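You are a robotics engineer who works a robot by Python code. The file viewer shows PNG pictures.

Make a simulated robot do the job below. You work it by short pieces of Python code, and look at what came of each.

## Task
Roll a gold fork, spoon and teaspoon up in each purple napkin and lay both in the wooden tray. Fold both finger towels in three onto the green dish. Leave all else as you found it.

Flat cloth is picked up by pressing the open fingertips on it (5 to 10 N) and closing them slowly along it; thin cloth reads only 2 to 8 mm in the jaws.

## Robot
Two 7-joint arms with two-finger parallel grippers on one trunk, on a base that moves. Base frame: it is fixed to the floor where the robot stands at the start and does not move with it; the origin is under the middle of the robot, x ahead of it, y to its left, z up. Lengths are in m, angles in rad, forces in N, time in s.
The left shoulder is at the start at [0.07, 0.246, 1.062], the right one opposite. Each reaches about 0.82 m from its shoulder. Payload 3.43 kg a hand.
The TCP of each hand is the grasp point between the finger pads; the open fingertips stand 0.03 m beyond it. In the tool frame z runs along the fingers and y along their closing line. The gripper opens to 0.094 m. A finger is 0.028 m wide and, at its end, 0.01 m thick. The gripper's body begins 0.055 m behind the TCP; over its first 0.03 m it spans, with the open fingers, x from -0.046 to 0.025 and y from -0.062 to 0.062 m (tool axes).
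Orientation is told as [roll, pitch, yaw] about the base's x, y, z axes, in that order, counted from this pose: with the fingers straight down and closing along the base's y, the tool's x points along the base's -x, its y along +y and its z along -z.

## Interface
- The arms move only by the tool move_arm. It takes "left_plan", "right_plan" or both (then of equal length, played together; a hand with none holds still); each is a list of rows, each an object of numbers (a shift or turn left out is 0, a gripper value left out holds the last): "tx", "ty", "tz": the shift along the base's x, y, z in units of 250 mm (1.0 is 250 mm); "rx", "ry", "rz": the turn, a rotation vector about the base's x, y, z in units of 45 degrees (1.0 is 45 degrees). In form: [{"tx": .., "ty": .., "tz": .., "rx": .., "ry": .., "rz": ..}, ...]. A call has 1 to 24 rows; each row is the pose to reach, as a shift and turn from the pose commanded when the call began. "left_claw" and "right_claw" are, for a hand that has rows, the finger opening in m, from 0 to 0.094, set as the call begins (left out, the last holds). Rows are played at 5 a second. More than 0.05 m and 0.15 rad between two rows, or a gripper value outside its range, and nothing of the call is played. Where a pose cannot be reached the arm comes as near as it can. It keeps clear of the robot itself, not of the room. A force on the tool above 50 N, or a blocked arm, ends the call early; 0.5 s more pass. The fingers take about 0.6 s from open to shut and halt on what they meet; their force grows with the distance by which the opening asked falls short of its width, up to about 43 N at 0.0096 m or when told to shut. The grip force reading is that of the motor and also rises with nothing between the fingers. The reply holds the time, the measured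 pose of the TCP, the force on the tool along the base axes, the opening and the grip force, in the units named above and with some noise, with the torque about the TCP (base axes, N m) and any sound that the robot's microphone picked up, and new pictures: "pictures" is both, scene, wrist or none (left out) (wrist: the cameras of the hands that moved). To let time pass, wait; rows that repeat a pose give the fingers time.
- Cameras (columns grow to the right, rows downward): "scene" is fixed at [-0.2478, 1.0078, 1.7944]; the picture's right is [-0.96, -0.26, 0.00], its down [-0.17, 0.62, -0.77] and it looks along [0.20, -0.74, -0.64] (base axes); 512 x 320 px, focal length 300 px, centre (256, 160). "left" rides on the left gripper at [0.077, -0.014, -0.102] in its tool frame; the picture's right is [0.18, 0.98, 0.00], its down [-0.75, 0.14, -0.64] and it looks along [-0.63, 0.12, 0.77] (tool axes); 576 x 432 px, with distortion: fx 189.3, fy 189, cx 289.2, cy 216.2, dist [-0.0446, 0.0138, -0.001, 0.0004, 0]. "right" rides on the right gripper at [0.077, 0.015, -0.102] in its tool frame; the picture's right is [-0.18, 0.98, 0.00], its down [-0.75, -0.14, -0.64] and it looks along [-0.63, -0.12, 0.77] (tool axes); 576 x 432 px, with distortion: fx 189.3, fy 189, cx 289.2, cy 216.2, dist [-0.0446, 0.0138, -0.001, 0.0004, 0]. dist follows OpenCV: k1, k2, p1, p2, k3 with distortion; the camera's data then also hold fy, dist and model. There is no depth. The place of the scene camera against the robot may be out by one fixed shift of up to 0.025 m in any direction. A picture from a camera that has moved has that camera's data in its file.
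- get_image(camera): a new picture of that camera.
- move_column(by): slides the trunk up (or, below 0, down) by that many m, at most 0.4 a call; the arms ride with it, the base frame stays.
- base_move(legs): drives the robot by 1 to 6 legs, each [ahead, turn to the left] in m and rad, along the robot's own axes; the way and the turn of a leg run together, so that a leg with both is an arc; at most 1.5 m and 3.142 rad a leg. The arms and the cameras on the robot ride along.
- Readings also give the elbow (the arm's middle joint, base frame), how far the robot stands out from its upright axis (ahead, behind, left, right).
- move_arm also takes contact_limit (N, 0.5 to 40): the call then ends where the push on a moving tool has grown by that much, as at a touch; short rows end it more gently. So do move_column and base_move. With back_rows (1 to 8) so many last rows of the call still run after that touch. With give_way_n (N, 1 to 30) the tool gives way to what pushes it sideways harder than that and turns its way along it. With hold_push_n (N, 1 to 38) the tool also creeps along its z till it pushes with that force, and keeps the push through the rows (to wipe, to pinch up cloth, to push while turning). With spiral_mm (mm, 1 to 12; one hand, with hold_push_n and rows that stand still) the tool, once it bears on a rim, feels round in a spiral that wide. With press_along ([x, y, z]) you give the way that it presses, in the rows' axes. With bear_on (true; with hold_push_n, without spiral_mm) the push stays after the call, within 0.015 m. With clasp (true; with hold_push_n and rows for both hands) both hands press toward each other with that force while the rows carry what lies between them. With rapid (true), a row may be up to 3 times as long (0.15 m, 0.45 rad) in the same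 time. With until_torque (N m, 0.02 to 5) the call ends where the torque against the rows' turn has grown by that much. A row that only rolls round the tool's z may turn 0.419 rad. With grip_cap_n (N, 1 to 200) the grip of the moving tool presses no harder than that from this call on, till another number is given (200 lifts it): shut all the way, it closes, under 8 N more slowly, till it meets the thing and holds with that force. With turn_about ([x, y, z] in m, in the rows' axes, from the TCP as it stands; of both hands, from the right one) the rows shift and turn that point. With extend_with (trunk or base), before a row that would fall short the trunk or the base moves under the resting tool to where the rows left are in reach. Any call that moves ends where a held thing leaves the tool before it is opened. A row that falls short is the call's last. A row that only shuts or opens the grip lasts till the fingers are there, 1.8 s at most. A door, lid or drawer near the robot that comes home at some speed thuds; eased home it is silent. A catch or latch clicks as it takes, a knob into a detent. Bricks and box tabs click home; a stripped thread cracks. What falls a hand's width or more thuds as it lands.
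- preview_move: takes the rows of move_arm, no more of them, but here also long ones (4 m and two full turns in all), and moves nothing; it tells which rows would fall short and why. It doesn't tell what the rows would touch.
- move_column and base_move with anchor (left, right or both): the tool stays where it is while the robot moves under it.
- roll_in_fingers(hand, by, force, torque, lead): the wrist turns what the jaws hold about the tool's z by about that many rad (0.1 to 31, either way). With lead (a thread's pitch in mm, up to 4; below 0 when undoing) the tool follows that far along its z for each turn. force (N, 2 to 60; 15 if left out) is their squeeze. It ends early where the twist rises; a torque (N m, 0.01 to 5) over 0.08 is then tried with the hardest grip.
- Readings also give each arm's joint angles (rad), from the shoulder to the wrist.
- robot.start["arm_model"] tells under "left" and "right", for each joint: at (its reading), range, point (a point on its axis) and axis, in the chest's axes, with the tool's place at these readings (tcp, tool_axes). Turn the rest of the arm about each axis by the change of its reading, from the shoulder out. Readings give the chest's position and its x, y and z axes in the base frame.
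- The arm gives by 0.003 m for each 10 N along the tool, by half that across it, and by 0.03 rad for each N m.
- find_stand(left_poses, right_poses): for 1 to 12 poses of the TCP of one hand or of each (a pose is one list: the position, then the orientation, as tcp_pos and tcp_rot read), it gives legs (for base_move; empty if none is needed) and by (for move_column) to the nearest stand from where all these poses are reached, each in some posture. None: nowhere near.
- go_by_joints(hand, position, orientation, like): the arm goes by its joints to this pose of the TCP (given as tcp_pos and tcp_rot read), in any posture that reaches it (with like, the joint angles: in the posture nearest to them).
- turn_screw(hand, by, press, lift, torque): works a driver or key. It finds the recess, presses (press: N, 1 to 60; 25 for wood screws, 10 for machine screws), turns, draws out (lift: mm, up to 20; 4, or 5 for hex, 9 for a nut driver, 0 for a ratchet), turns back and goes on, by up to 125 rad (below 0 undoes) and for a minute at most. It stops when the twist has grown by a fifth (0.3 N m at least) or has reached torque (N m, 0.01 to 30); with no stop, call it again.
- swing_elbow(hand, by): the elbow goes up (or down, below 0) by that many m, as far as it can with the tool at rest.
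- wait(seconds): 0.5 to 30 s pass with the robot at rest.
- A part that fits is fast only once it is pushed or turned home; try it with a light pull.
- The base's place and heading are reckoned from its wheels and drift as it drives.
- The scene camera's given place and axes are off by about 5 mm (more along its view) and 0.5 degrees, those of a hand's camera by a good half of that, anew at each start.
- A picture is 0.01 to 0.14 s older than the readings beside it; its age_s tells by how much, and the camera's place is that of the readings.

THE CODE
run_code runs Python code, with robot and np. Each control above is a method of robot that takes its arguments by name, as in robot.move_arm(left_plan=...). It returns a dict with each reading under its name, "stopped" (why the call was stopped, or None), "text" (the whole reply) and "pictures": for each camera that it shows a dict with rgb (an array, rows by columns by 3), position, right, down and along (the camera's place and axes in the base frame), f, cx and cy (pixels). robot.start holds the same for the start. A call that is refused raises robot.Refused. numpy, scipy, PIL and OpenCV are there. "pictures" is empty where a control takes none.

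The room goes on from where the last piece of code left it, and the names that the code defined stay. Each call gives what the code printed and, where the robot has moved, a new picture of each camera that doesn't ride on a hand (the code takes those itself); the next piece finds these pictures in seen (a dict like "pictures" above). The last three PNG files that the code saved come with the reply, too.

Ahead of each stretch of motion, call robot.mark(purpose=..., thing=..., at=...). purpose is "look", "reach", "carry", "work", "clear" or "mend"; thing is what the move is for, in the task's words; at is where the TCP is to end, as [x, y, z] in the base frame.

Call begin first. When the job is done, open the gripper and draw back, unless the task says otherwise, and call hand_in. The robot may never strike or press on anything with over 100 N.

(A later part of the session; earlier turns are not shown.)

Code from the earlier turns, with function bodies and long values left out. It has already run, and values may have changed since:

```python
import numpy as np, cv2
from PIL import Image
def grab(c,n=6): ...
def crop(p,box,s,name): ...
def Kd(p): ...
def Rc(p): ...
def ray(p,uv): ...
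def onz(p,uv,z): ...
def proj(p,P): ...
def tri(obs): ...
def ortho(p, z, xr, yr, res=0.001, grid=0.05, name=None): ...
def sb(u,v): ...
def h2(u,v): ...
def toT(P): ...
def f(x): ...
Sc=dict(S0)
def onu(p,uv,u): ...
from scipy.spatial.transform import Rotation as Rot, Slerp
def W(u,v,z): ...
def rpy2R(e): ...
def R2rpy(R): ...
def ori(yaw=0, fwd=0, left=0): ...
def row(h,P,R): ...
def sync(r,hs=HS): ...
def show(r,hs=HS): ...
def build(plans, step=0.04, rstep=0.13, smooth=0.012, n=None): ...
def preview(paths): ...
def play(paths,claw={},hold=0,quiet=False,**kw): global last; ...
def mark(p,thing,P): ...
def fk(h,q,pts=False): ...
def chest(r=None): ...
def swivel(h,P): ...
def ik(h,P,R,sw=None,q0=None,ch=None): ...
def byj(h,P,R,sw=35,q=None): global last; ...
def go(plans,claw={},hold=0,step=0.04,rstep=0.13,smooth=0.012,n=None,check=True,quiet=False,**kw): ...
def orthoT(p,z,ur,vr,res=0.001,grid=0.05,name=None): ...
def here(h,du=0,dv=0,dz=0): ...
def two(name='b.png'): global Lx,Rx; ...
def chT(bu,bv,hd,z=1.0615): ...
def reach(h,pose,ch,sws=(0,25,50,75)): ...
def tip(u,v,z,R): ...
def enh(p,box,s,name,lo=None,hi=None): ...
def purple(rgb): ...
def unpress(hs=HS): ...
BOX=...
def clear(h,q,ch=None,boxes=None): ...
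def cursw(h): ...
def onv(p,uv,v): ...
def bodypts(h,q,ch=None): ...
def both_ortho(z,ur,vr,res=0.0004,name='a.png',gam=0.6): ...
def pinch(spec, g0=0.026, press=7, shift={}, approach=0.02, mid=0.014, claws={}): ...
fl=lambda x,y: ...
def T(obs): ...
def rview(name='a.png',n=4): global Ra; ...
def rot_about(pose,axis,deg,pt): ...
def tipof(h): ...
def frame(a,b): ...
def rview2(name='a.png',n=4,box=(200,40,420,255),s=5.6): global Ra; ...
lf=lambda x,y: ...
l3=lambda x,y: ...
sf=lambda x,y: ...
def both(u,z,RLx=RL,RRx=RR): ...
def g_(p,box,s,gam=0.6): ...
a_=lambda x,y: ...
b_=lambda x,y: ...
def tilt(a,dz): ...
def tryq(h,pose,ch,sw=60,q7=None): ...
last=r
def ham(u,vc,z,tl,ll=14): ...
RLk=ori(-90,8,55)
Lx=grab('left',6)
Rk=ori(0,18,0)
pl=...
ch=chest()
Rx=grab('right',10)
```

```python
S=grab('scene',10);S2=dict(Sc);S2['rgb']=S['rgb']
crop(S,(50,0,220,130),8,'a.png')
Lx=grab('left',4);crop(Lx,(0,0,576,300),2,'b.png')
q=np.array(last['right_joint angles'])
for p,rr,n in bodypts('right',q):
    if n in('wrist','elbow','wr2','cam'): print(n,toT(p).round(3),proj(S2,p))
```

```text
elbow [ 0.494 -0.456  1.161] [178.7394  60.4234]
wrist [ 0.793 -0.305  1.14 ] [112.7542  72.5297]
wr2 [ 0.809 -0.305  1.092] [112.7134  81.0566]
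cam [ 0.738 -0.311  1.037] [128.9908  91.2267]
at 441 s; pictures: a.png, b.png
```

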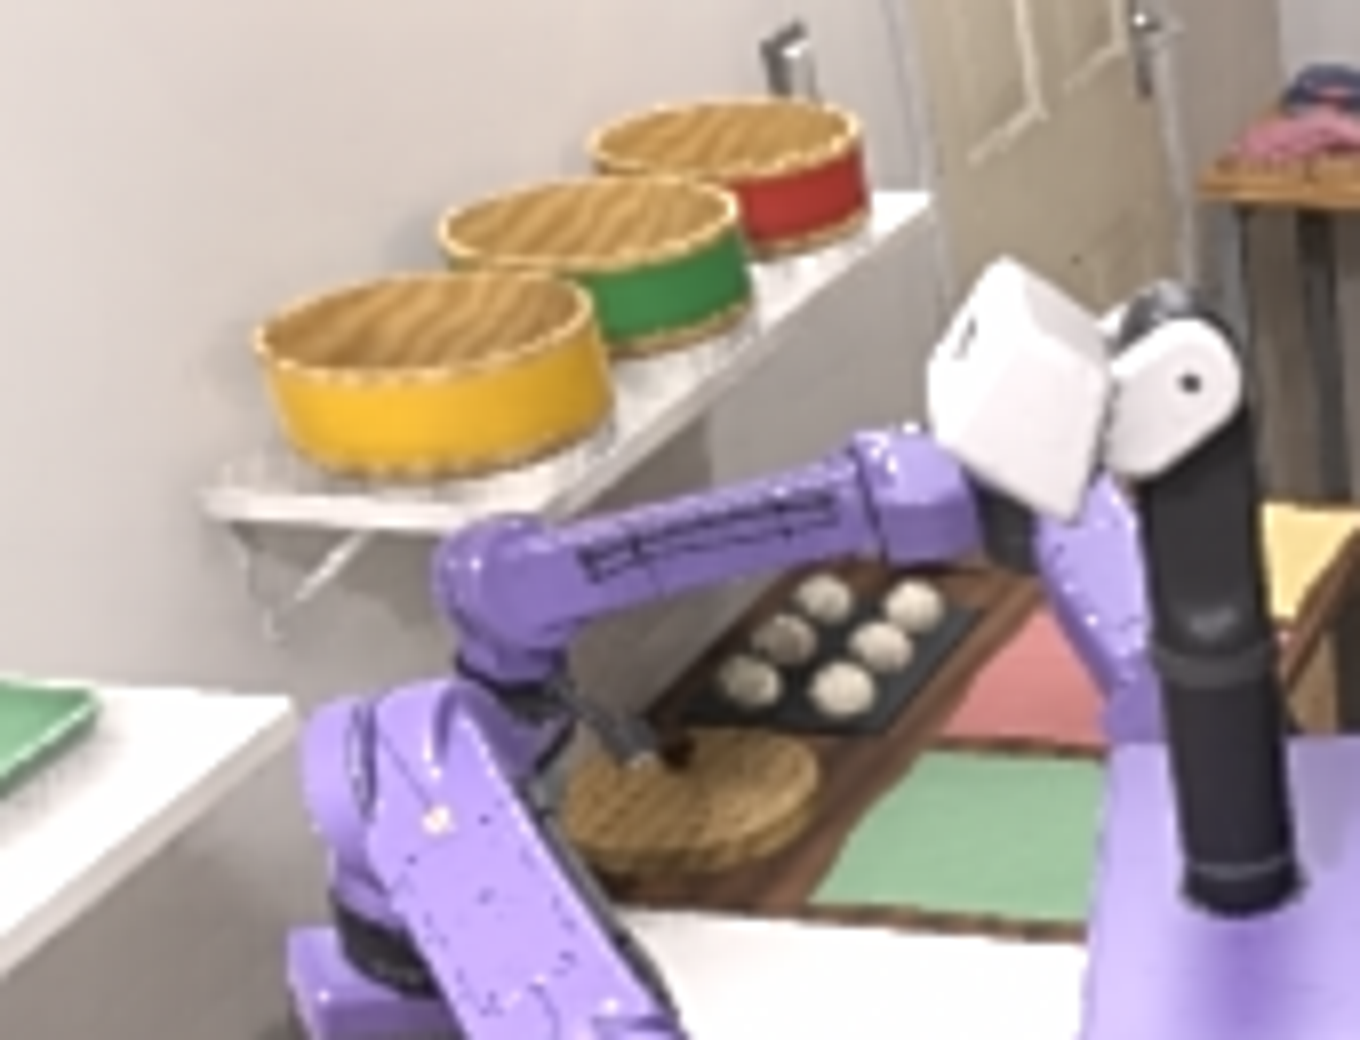

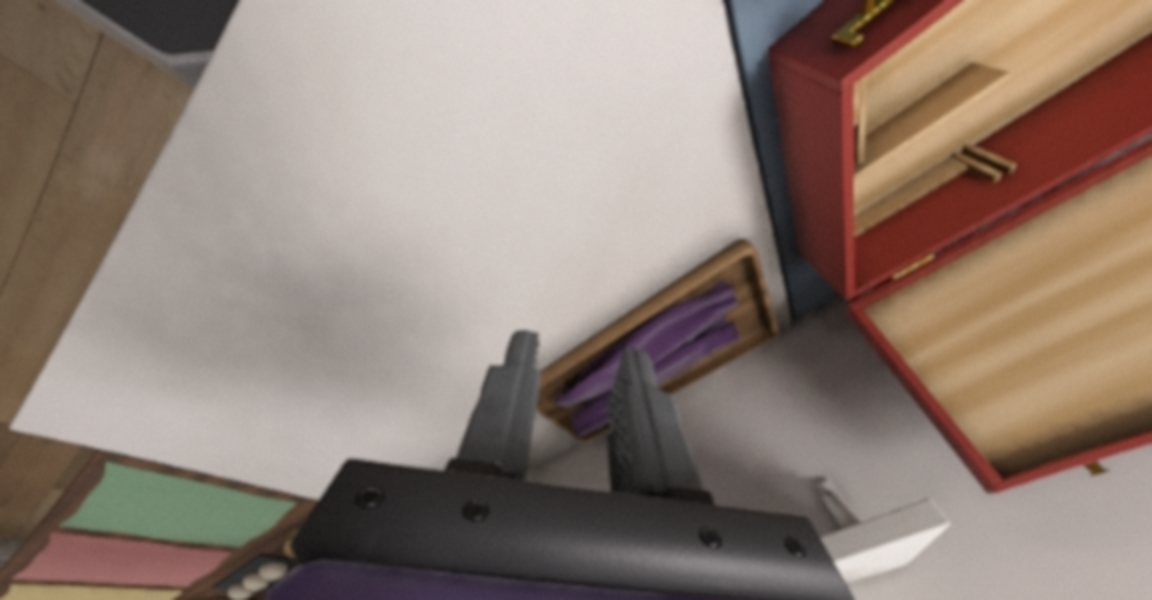

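```python
sf=lambda x,y:(50+x/8-0.5,y/8-0.5)
for nm,p in [('back-left top',(200,490)),('back-left bottom',(207,517)),('dish shelf back-right?',(0,680))]:
    print(nm,toT(onu(S2,sf(*p),1.022)).round(3))
zt=toT(onu(S2,sf(200,490),1.022))[2]
for nm,p in [('front-left top',(545,512)),('front-right top',(932,195))]:
    print(nm,toT(onz(S2,sf(*p),zt)).round(3))
print('dish shelf front-right',toT(onz(S2,sf(288,697),1.17)).round(3))
```

```text
back-left top [ 1.022 -0.352  1.169]
back-left bottom [ 1.022 -0.349  1.153]
dish shelf back-right? [ 1.022 -0.136  1.139]
front-left top [ 0.781 -0.351  1.169]
front-right top [ 0.792 -1.048  1.169]
dish shelf front-right [ 0.793 -0.084  1.17 ]
at 441 s; pictures: none, as the robot has not moved
```

```python
BOX['shelf2']=([0.775,-1.1,1.15],[1.03,-0.345,1.26])
S=grab('scene',24)
crop(S,(190,0,310,60),11,'a.png')
crop(S,(350,0,512,200),6,'b.png')
Rx=grab('right',24)
a=Rx['rgb'][70:205,180:370].astype(np.float32);g=a.mean(2)
a=((a-25)/(190-25)).clip(0,1)**0.8*255
Image.fromarray(a.astype(np.uint8)).resize((1520,1080),Image.LANCZOS).save('c.png')
```

```text
at 441 s; pictures: a.png, b.png, c.png
```

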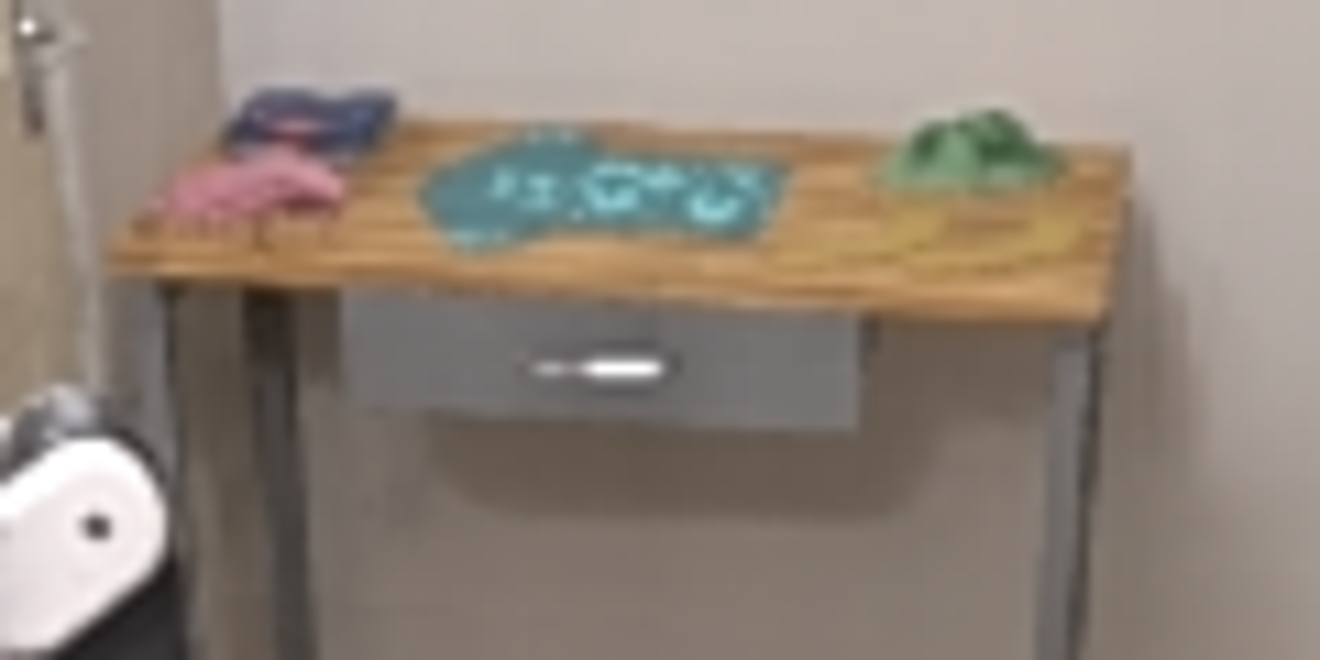

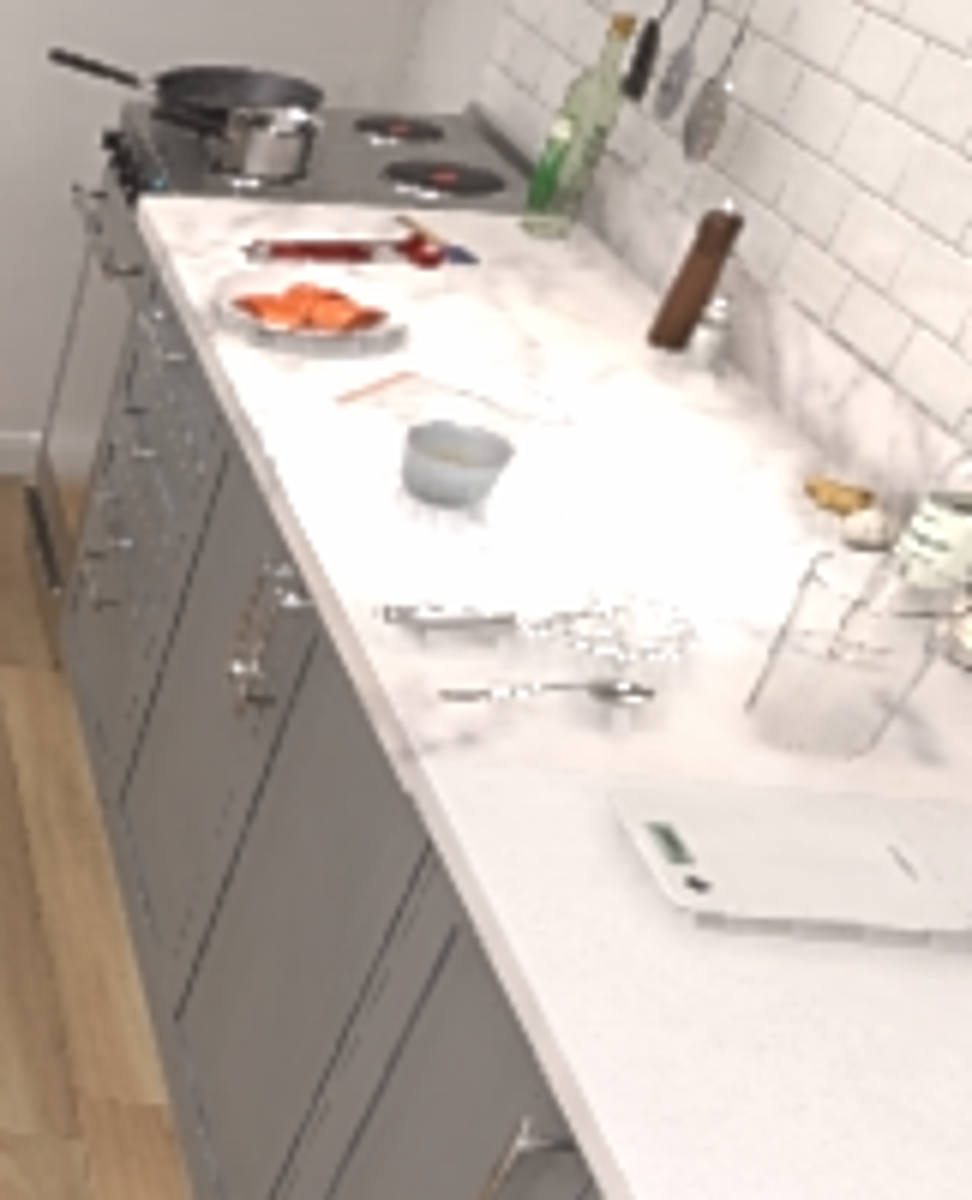

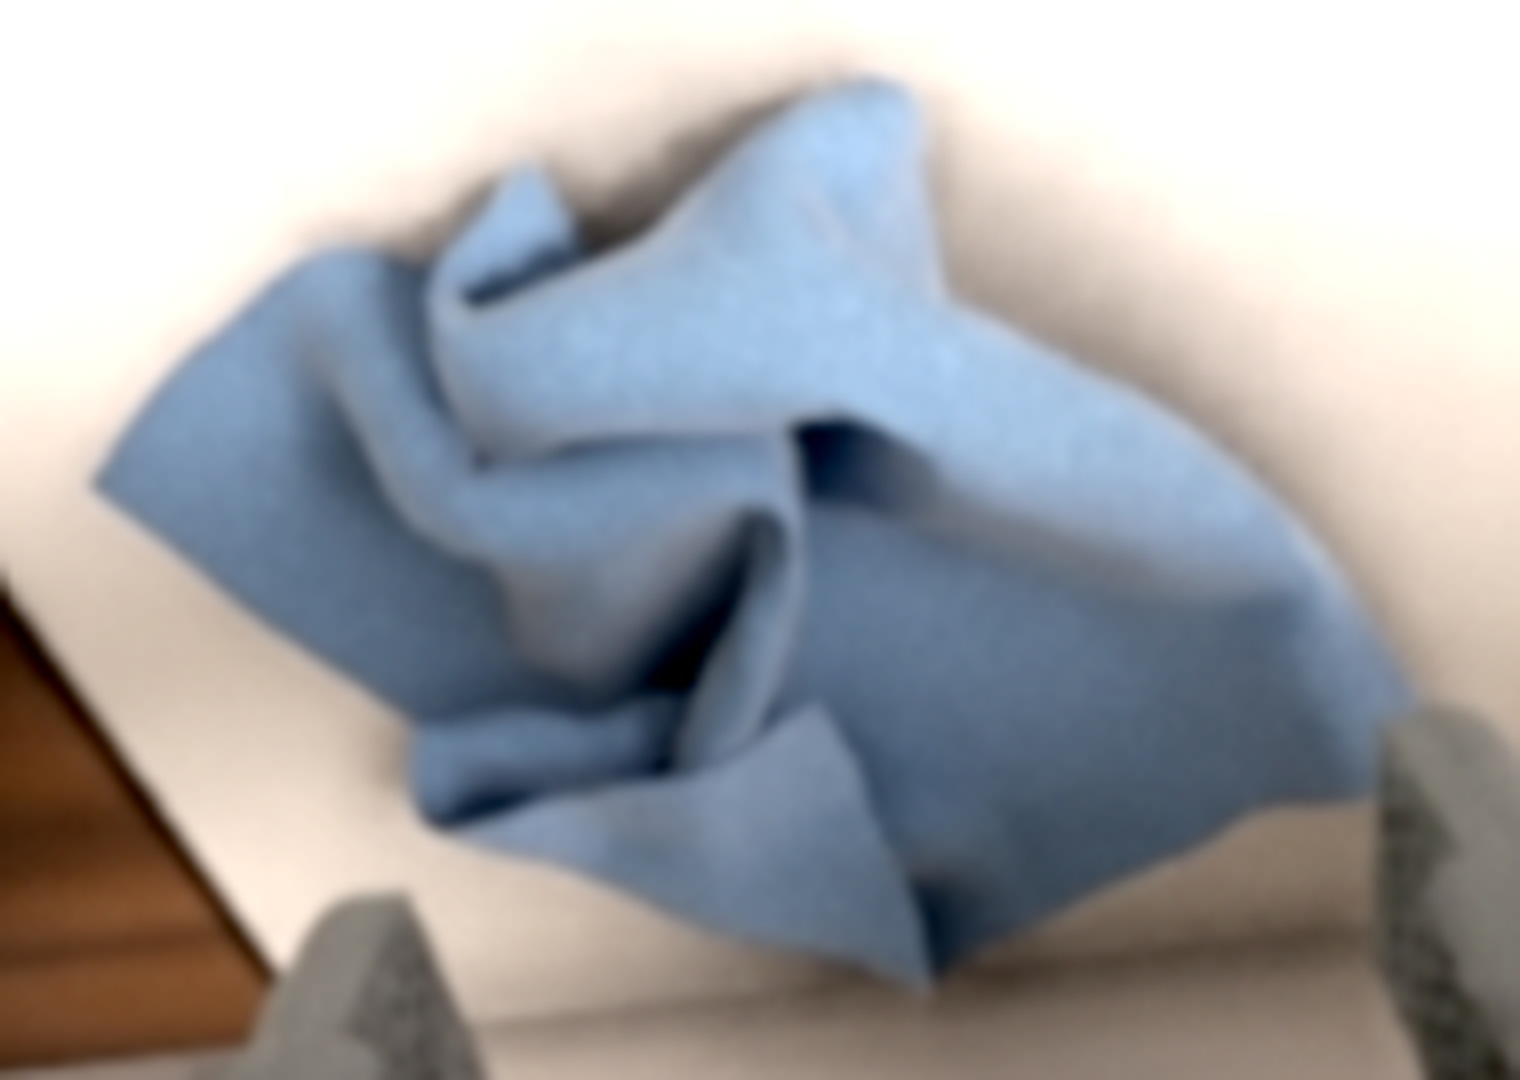

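```python
def camat(h,P,R,p0=None):
    p0=p0 or (Lx if h=='left' else Rx)
    Pc,Rc=np.array(last[h+'_tcp_pos']),rpy2R(last[h+'_tcp_rot']);Q=R@Rc.T
    q=dict(p0);q['position']=P+Q@(np.array(p0['position'])-Pc)
    for k in('right','down','along'): q[k]=Q@np.array(p0[k])
    return q
Lx=grab('left',1)
Lk=camat('left',W(0.5497,0.6008,1.2406),RLk)
for nm,p,z in [('orange',(810,375),0.82),('or L',(725,380),0.81),('or R',(893,350),0.81),('or near',(810,450),0.805),('or far',(820,320),0.81),('ging nl',(683,412),0.8),('ging nr',(918,448),0.8),('ging fl',(705,225),0.8),('ging fr',(918,270),0.8),('blue',(1040,325),0.81),('green',(1070,460),0.81),('bottle base',(692,515),0.8),('table fl',(685,178),0.8),('wall',(400,170),0.0),('cab',(90,490),0.0)]:
    print(nm,toT(onz(Lk,(p[0]/3,p[1]/3),z)).round(3))
Qh=Rot.from_euler('z',14.6,degrees=True).as_matrix()
pl={'right':[(W(0.73,-0.28,0.965),ori(5,20,0)),(W(0.60,-0.12,1.09),Qh@ori(20,35,0))],'left':[(W(0.555,0.235,1.12),Qh@ori(-35,35,0)),(W(0.55,0.24,1.12),Qh@ori(-10,50,0))]}
ch=chest()
for w in pl['right']: print(tryq('right',w,ch,sw=cursw('right'),q7=1.0))
print(preview(build(pl)))
```

```text
orange [0.586 1.023 0.82 ]
or L [0.493 1.008 0.81 ]
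or R [0.688 1.087 0.81 ]
or near [0.59  0.936 0.805]
or far [0.597 1.113 0.81 ]
ging nl [0.45  0.967 0.8  ]
ging nr [0.719 0.961 0.8  ]
ging fl [0.455 1.237 0.8  ]
ging fr [0.728 1.233 0.8  ]
blue [0.895 1.171 0.81 ]
green [0.916 0.967 0.81 ]
bottle base [0.469 0.845 0.8  ]
table fl [0.426 1.306 0.8  ]
wall [-0.43   2.178  0.   ]
cab [-0.804  1.174  0.   ]
r q=[ 2.95  1.39  0.37  2.11 -1.09 -1.67  1.29] e=0.001 sw=84 elb=[ 0.42 -0.51  1.12] {}
r q=[ 2.72  1.15  1.16  2.43 -0.82 -1.77  1.43] e=0.000 sw=71 elb=[ 0.45 -0.47  1.19] {}
every row is in reach
at 441 s; pictures: scene
```

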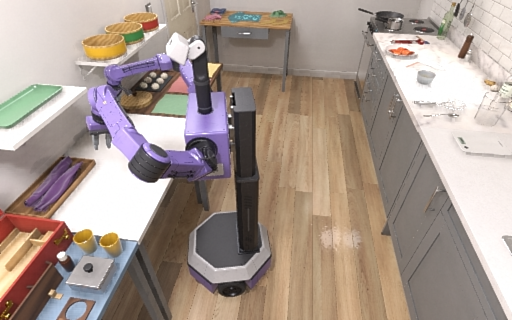

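```python
mark('reach','finger towels',W(0.59,1.02,0.85))
go(pl)
r=robot.base_move(legs=[[-0.12,np.radians(75.4)]]);last=r;sync(r);show(r)
two('b.png')
```

```text
t 443.7 stopped: None base [0.1824, -0.0032, 0.377] chest z 1.0637
  right uvz [ 0.6003 -0.1205  1.0897] zax [ 0.56  0.15 -0.82] yax [-0.51  0.84 -0.2 ] F [ 0.7 -2.5 -0.3] gap 0.0941 gf 0.2 elb [ 0.45 -0.48  1.18] q [ 2.66  1.16  1.22  2.44 -0.82 -1.8   1.45]
  left uvz [0.5508 0.2392 1.1202] zax [ 0.74  0.2  -0.64] yax [-0.14  0.98  0.13] F [-0.2  1.2 -0.7] gap 0.0318 gf 0.0 elb [0.22 0.48 1.21] q [ 2.66  1.02  1.2   2.4  -1.14 -1.63  1.67]
  > left joints allow a turn about the tool's z of: [4.887, -1.396]
  > right joints allow a turn about the tool's z of: [1.571, -5.061]
  > stops so far: 1
t 447.7 stopped: None base [0.133, -0.1023, 1.687] chest z 1.0637
  left uvz [-0.0474  0.3066  1.1205] zax [ 0.01  0.77 -0.64] yax [-0.98  0.12  0.13] F [-1.8 -0.1 -0.7] gap 0.0318 gf 0.1 elb [-0.36  0.05  1.21] q [ 2.66  1.02  1.2   2.4  -1.14 -1.62  1.67]
  right uvz [0.3128 0.2604 1.0899] zax [ 0.    0.58 -0.82] yax [-0.94 -0.27 -0.2 ] F [2.  0.7 0. ] gap 0.0941 gf 0.1 elb [0.62 0.02 1.18] q [ 2.66  1.16  1.22  2.44 -0.82 -1.8   1.45]
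  > stops so far: 1
at 448 s; pictures: scene, b.png
```

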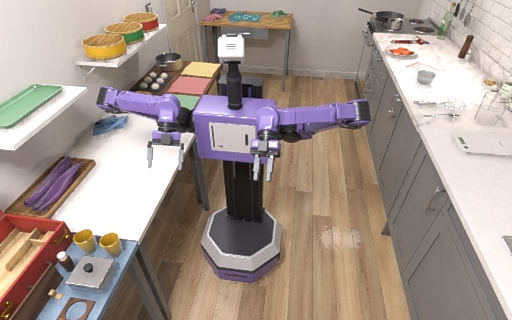

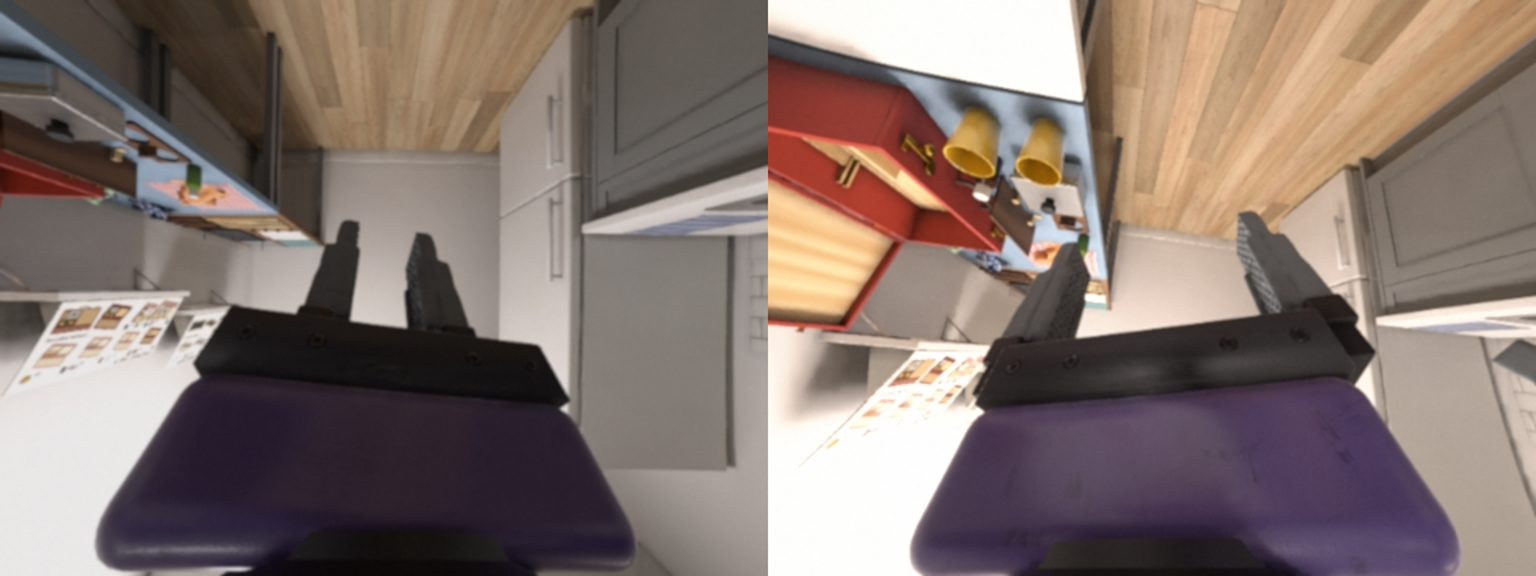

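```python
Lx=grab('left',10);Rx=grab('right',10)
def fz(p,box,s,gam=0.8):
    return g_(p,box,s,gam)[::-1,::-1]
Image.fromarray(fz(Lx,(0,190,190,310),8,1.0)).save('a.png')
Image.fromarray(fz(Lx,(420,100,576,220),8,0.8)).save('b.png')
S=grab('scene',10);crop(S,(0,100,260,320),5,'c.png')
```

```text
at 448 s; pictures: a.png, b.png, c.png
```

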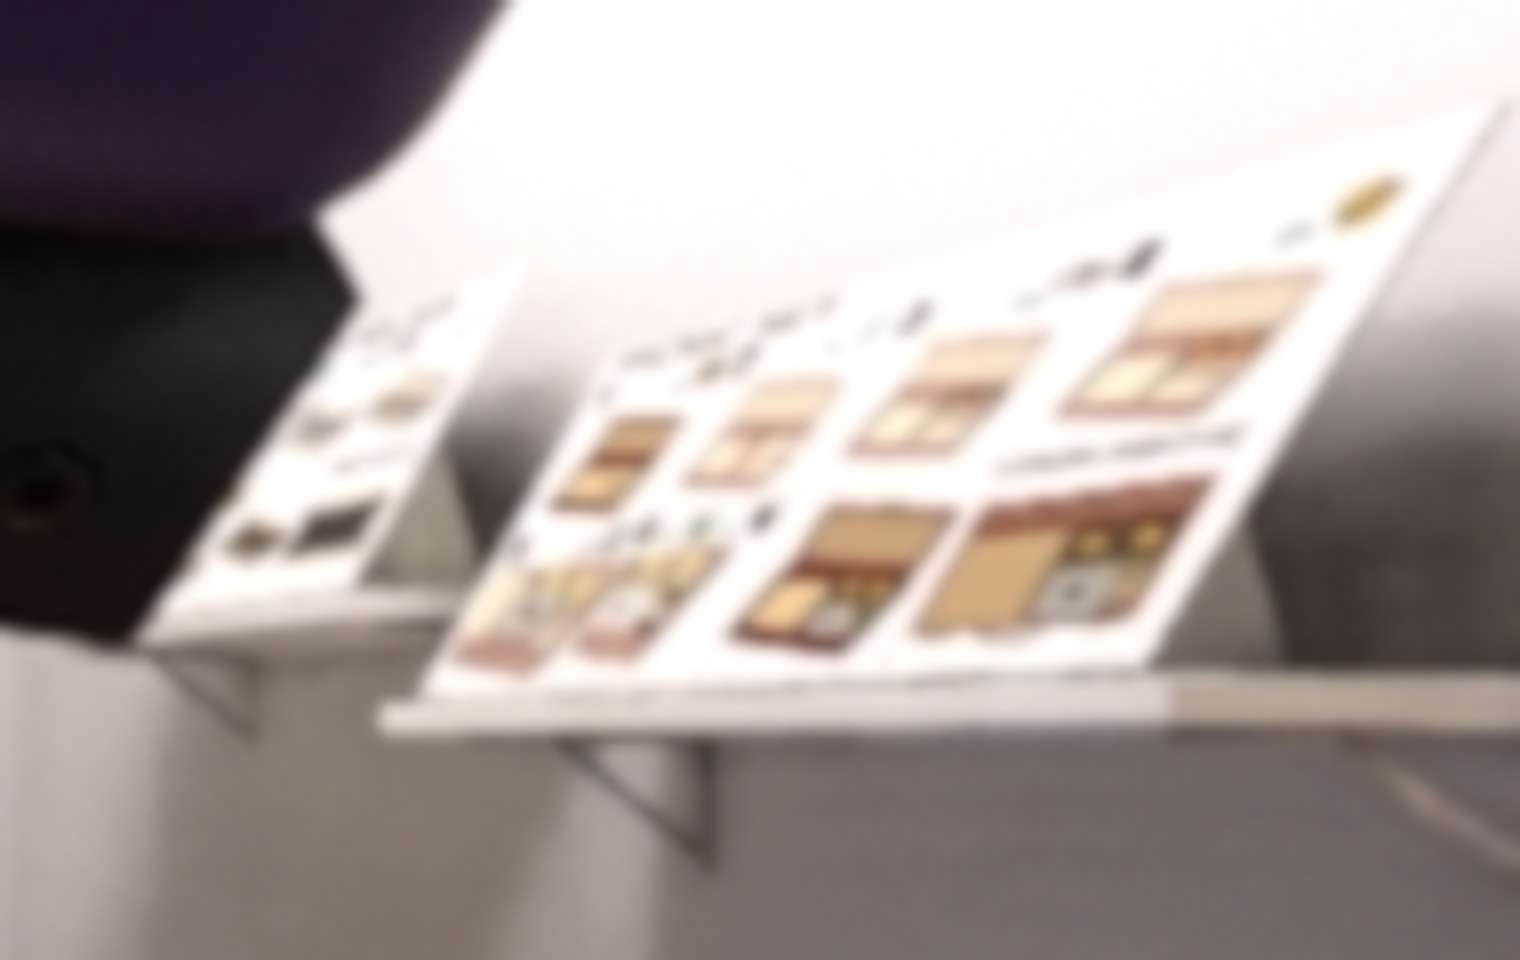

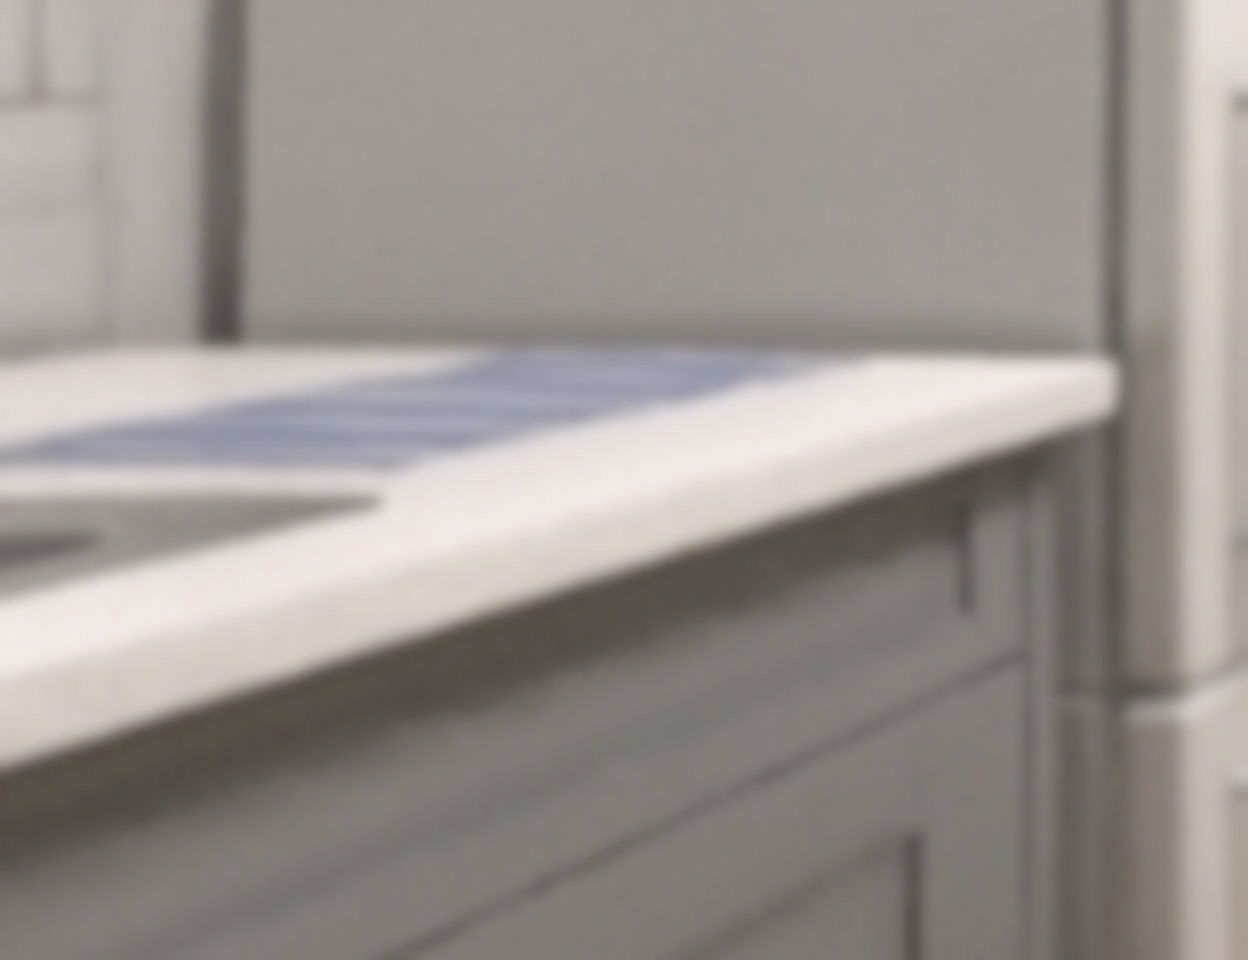

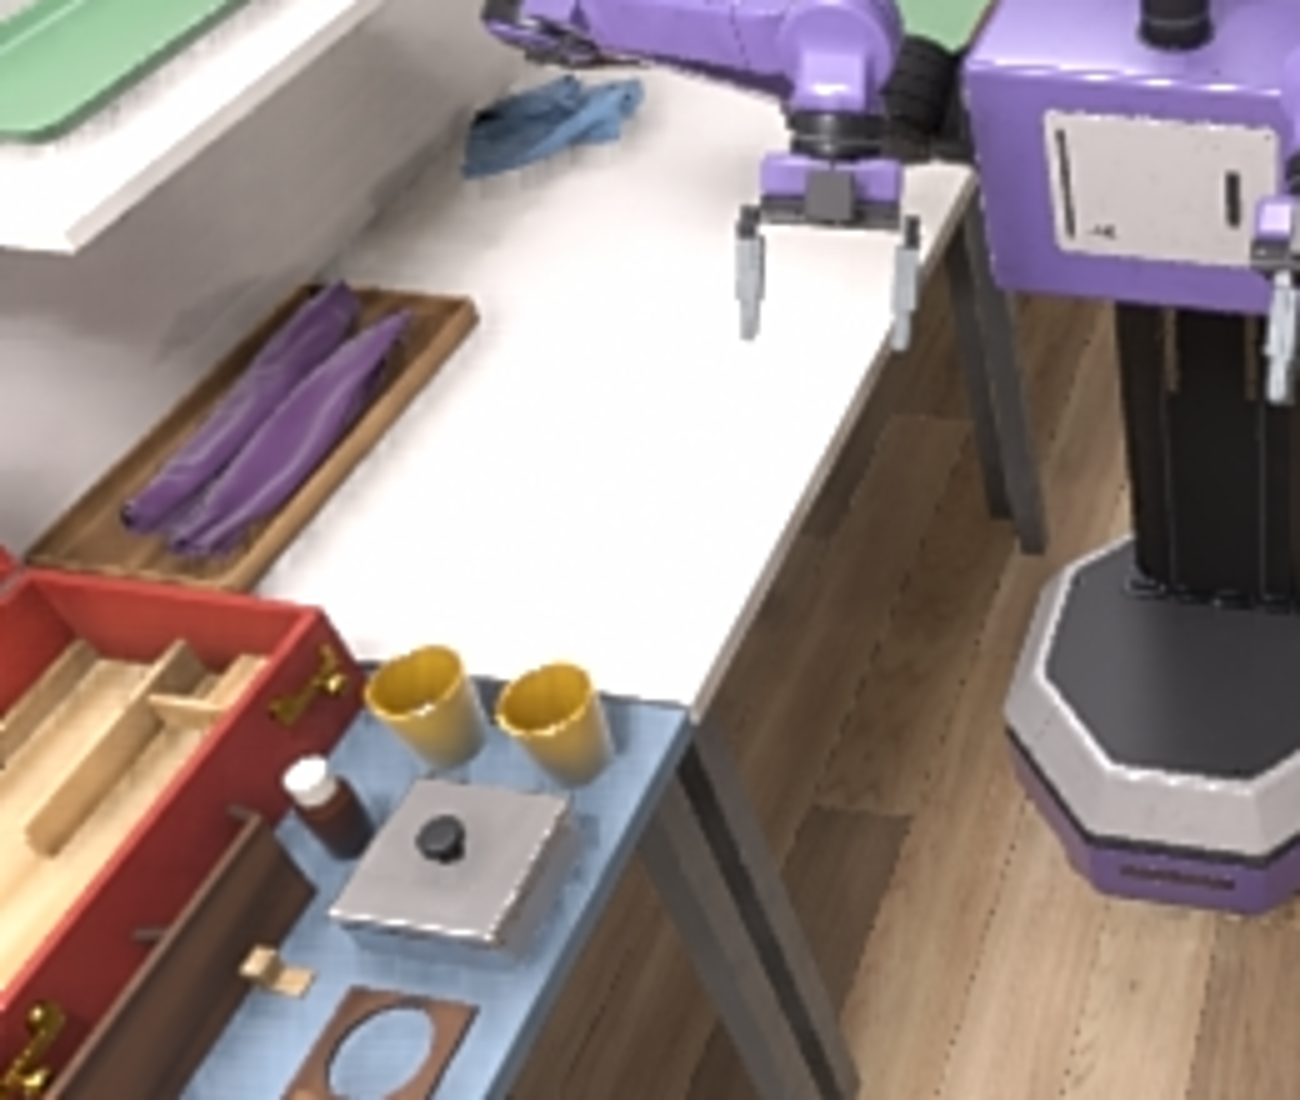

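```python
r=robot.base_move(legs=[[0.87,0.0]]);last=r;sync(r);show(r)
BOX['shelf3']=([0.775,0.70,1.15],[1.03,1.3,1.5])
Ro=ori(90,0,8)
tg=(W(0.585,1.05,0.985),Ro)
print(tryq('right',tg,chest(),sw=cursw('right'),q7=1.2))
print(preview(build({'right':[tg]})))
two('b.png')
```

```text
t 452.2 stopped: None base [0.0275, 0.7668, 1.686] chest z 1.0637
  left uvz [-0.0424  1.1814  1.1201] zax [ 0.01  0.77 -0.64] yax [-0.98  0.12  0.13] F [-1.9  0.  -1.2] gap 0.0318 gf 0.0 elb [-0.36  0.92  1.21] q [ 2.66  1.02  1.2   2.4  -1.14 -1.62  1.67]
  right uvz [0.3176 1.1344 1.0895] zax [ 0.01  0.57 -0.82] yax [-0.94 -0.27 -0.2 ] F [ 1.4  0.5 -1.1] gap 0.0941 gf 0.0 elb [0.62 0.9  1.18] q [ 2.66  1.16  1.22  2.44 -0.82 -1.8   1.45]
  > stops so far: 1
r q=[ 0.97  2.31  2.31  2.29 -0.63 -1.64  0.6 ] e=0.000 sw=72 elb=[0.6  0.69 1.18] {}
every row is in reach
at 452 s; pictures: scene, b.png
```

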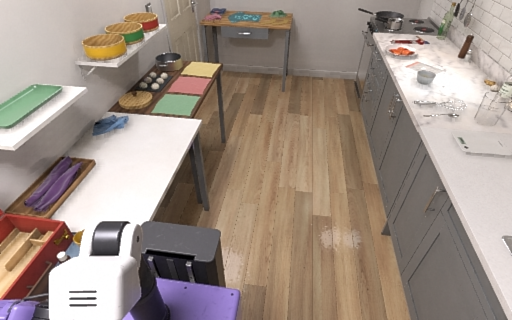

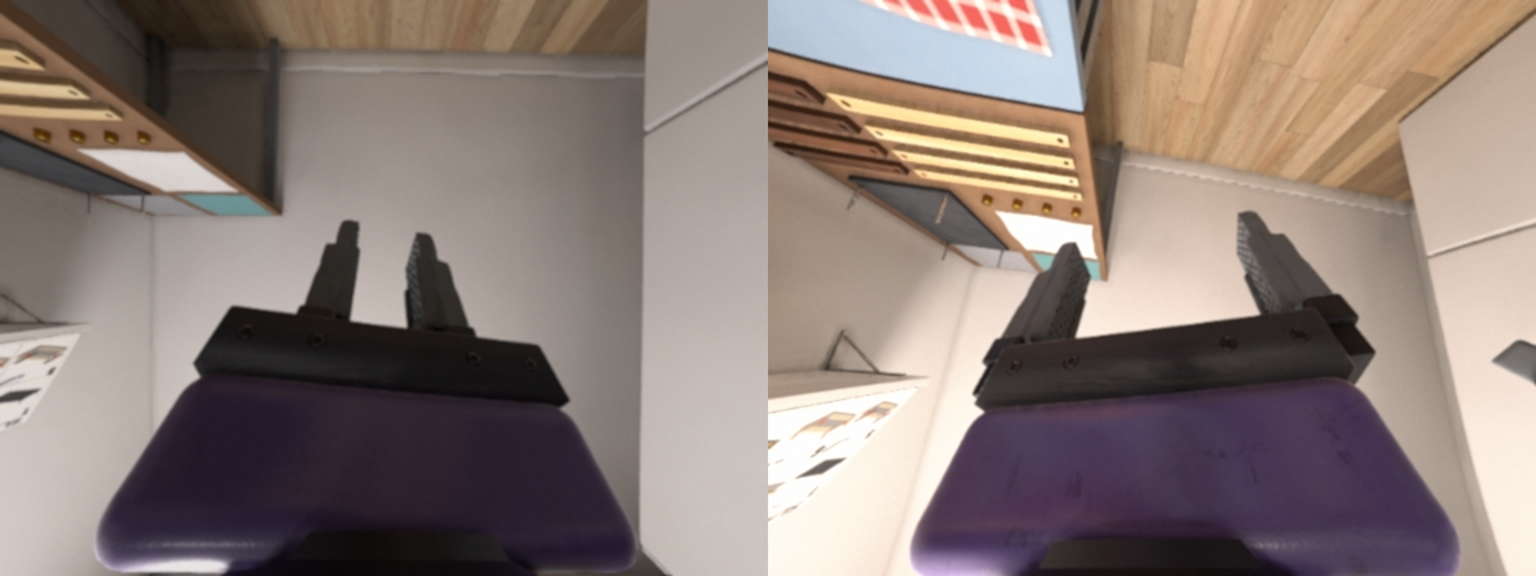

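```python
Lf,Rf=grab('left',10),grab('right',10)
Image.fromarray(fz(Lf,(0,60,230,180),6,0.7)).save('c.png')
mark('reach','finger towels',tg[0])
go({'right':[tg]})
Rx=grab('right',10)
Image.fromarray(g_(Rx,(90,0,490,260),4,0.9)).save('a.png')
Image.fromarray(orthoT(Rx,0.812,(0.42,0.78),(0.88,1.28),res=0.0004,grid=0.02)).save('b.png')
```

```text
t 454.3 stopped: None base [0.0275, 0.7664, 1.684] chest z 1.0645
  right uvz [0.5848 1.0484 0.9846] zax [-0.    0.14 -0.99] yax [-1.  0.  0.] F [0.5 0.3 0.5] gap 0.0941 gf 0.1 elb [0.64 0.74 1.  ] q [ 2.22  2.05  1.46  2.29 -0.45 -2.6   1.33]
  > right joints allow a turn about the tool's z of: [2.618, -4.538]
  > stops so far: 1
at 454 s; pictures: scene, c.png, a.png, b.png
```

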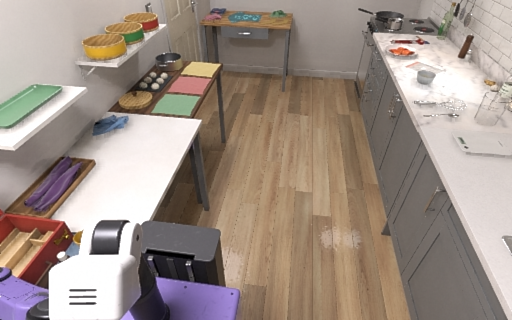

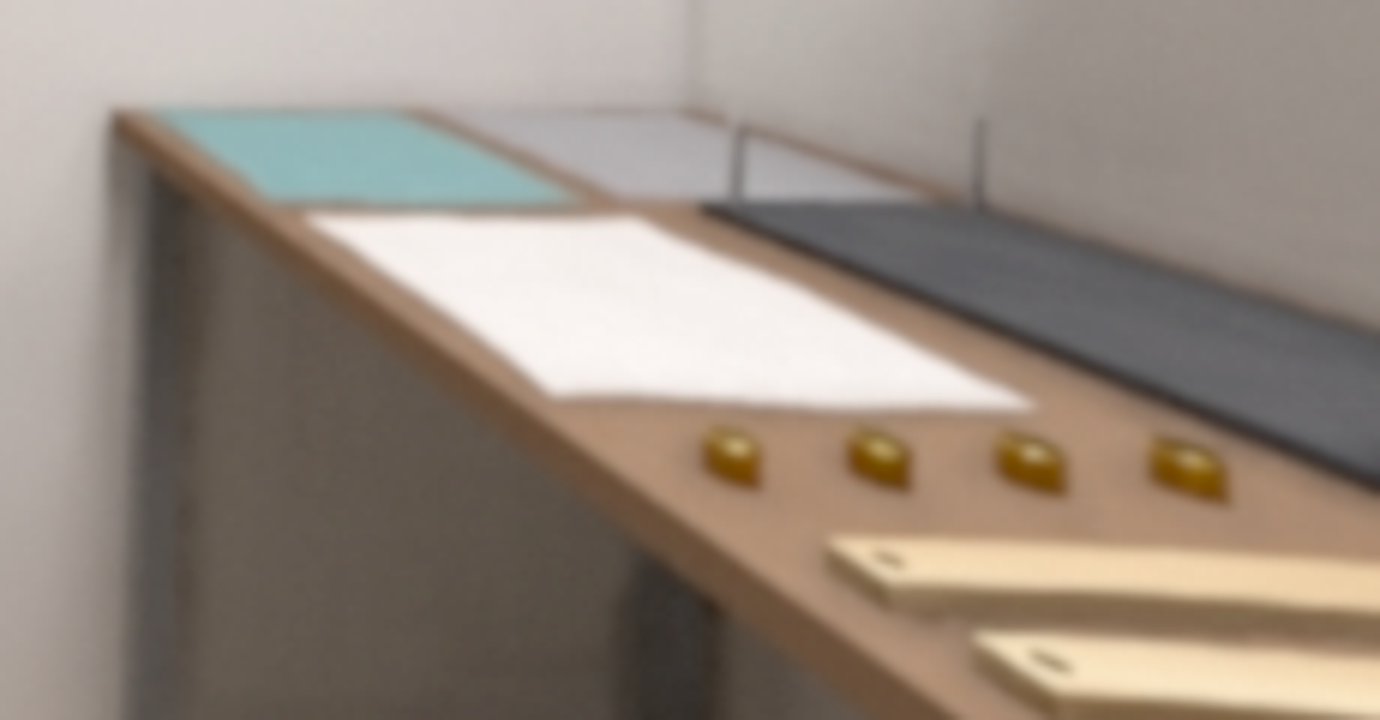

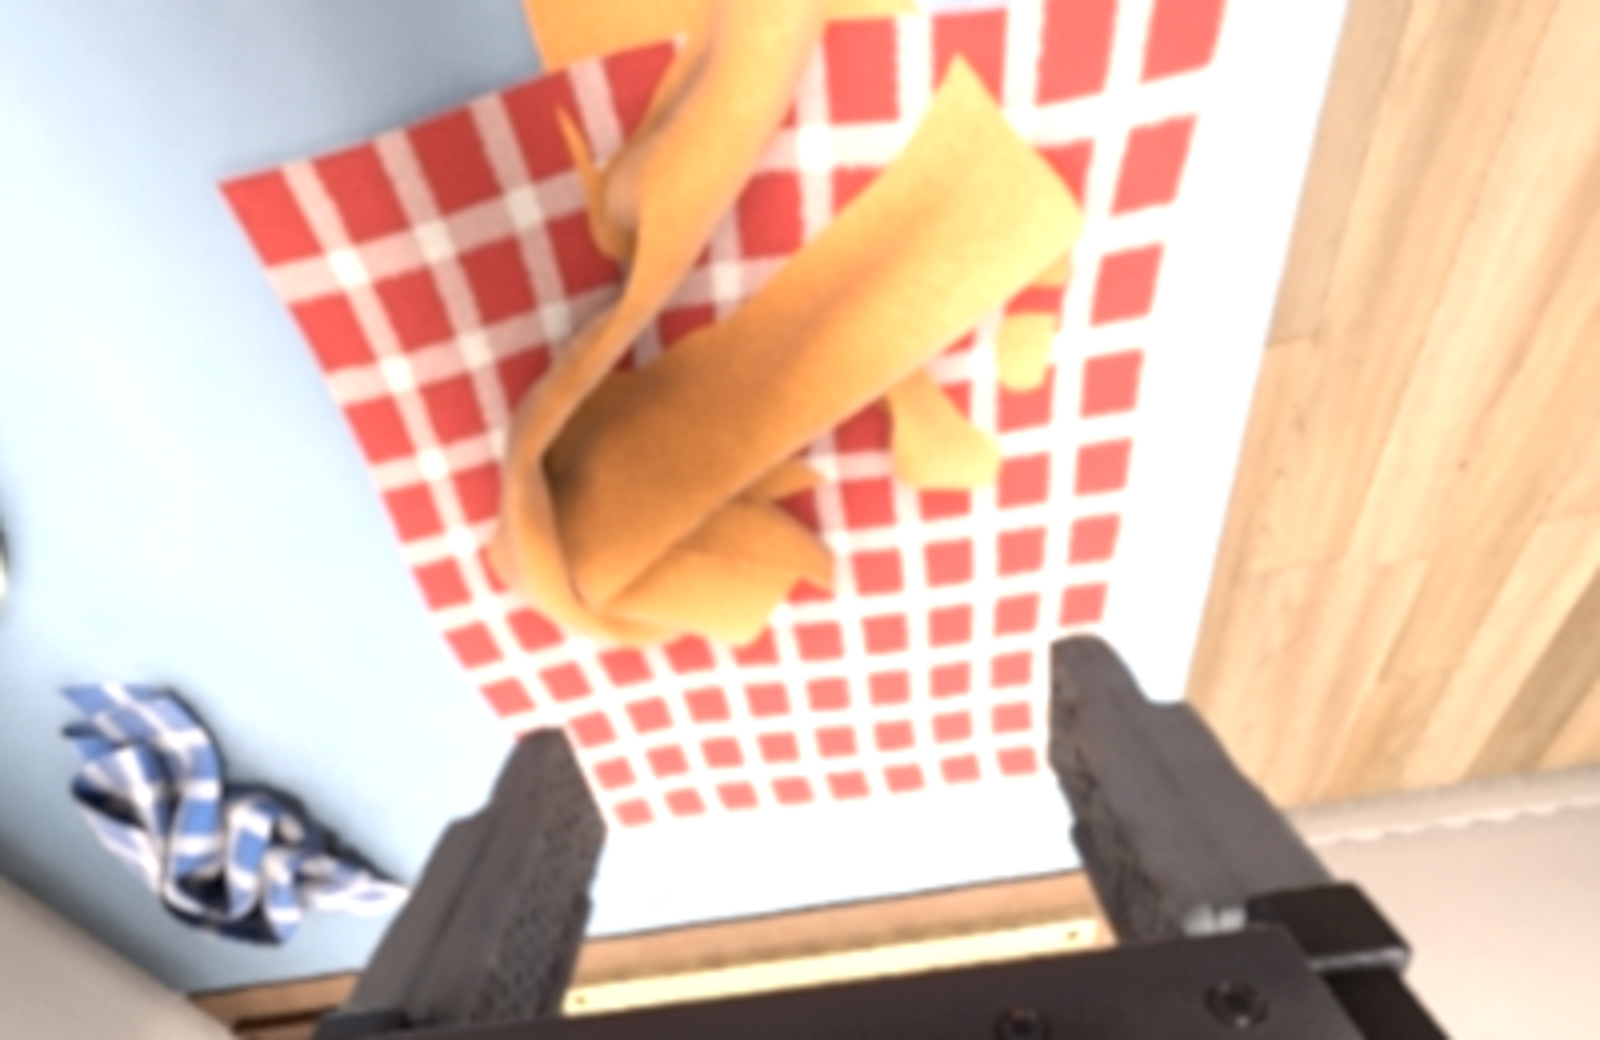

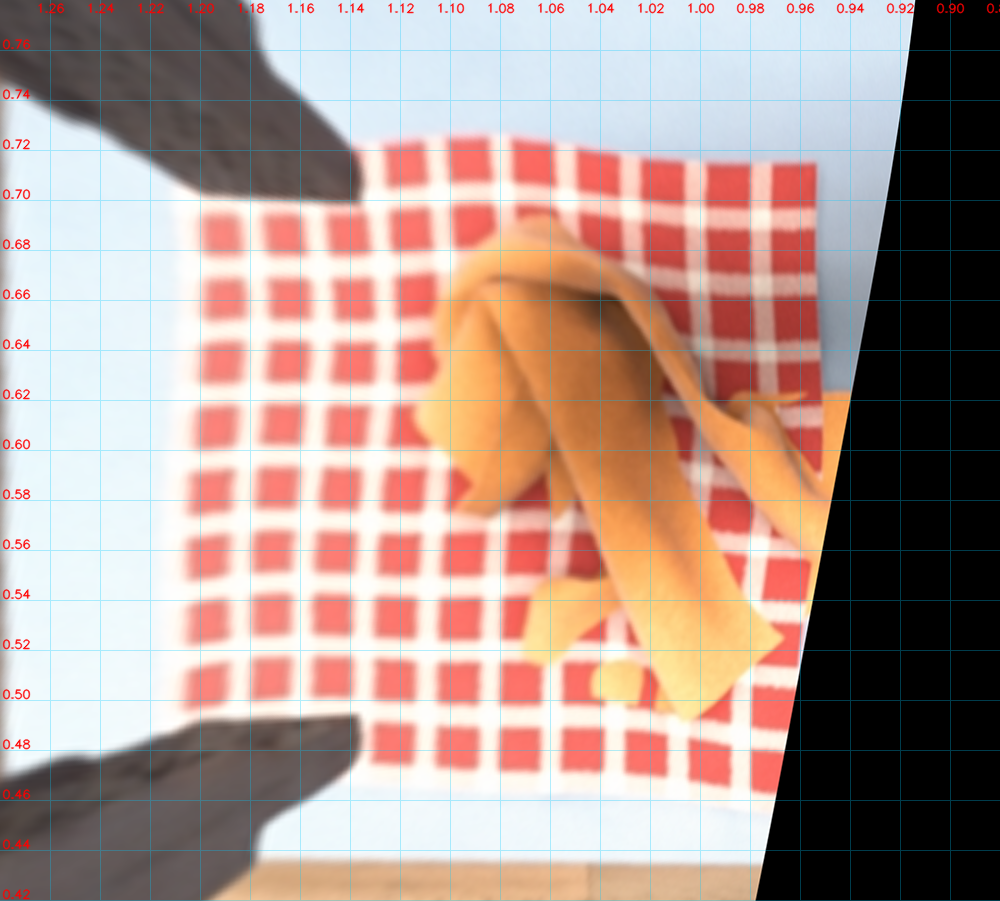

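```python
R1=Rx
r=robot.swing_elbow(hand='right',by=0.18);last=r;show(r,['right']);print(cursw('right'))
g=tip(0.527,0.975,0.806,ori(90))
for bv in (0.764,0.66,0.60):
    ch=chT(0.124,bv,89.6)
    for sw in (35,55,75):
        q,e,pp,s=ik('right',*g,sw=sw,q0=[2.5,1.2,0.6,2.2,-0.7,-1.5,1.2],ch=ch);print(bv,sw,q.round(2),round(e,3),round(s),toT(pp[3]).round(2))
```

```text
t 456.6 stopped: None base [0.0275, 0.7664, 1.684] chest z 1.0636
  right uvz [0.5851 1.0489 0.9852] zax [-0.    0.14 -0.99] yax [-1. -0.  0.] F [ 1.6 -0.2  0. ] gap 0.0941 gf 0.1 elb [0.6  0.69 1.18] q [ 0.99  2.3   2.31  2.29 -0.63 -1.65  0.61]
  > stops so far: 1
72.76688938189687
0.764 35 [ 0.28  2.51  2.23  2.49 -0.81 -0.85  0.25] 0.034 35 [0.56 0.79 1.28]
0.764 55 [ 0.68  2.32  2.02  2.49 -0.97 -1.19  0.52] 0.034 55 [0.6  0.73 1.21]
0.764 75 [ 1.19  2.23  1.67  2.49 -1.02 -1.57  0.71] 0.034 75 [0.62 0.69 1.12]
0.66 35 [ 0.18  2.25  2.55  2.37 -0.99 -1.03  0.68] 0.001 48 [0.61 0.72 1.23]
0.66 55 [ 0.29  2.15  2.49  2.36 -1.03 -1.16  0.76] 0.0 55 [0.62 0.71 1.21]
0.66 75 [ 0.88  1.92  2.05  2.36 -1.1  -1.53  0.94] 0.0 75 [0.65 0.68 1.12]
0.6 35 [ 0.41  1.76  2.55  2.18 -1.07 -1.57  0.96] 0.002 77 [0.66 0.67 1.11]
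0.6 55 [ 0.41  1.75  2.55  2.17 -1.06 -1.58  0.97] 0.001 77 [0.66 0.67 1.1 ]
0.6 75 [ 0.42  1.74  2.55  2.17 -1.06 -1.6   0.98] 0.0 78 [0.66 0.68 1.1 ]
at 457 s; pictures: scene
```

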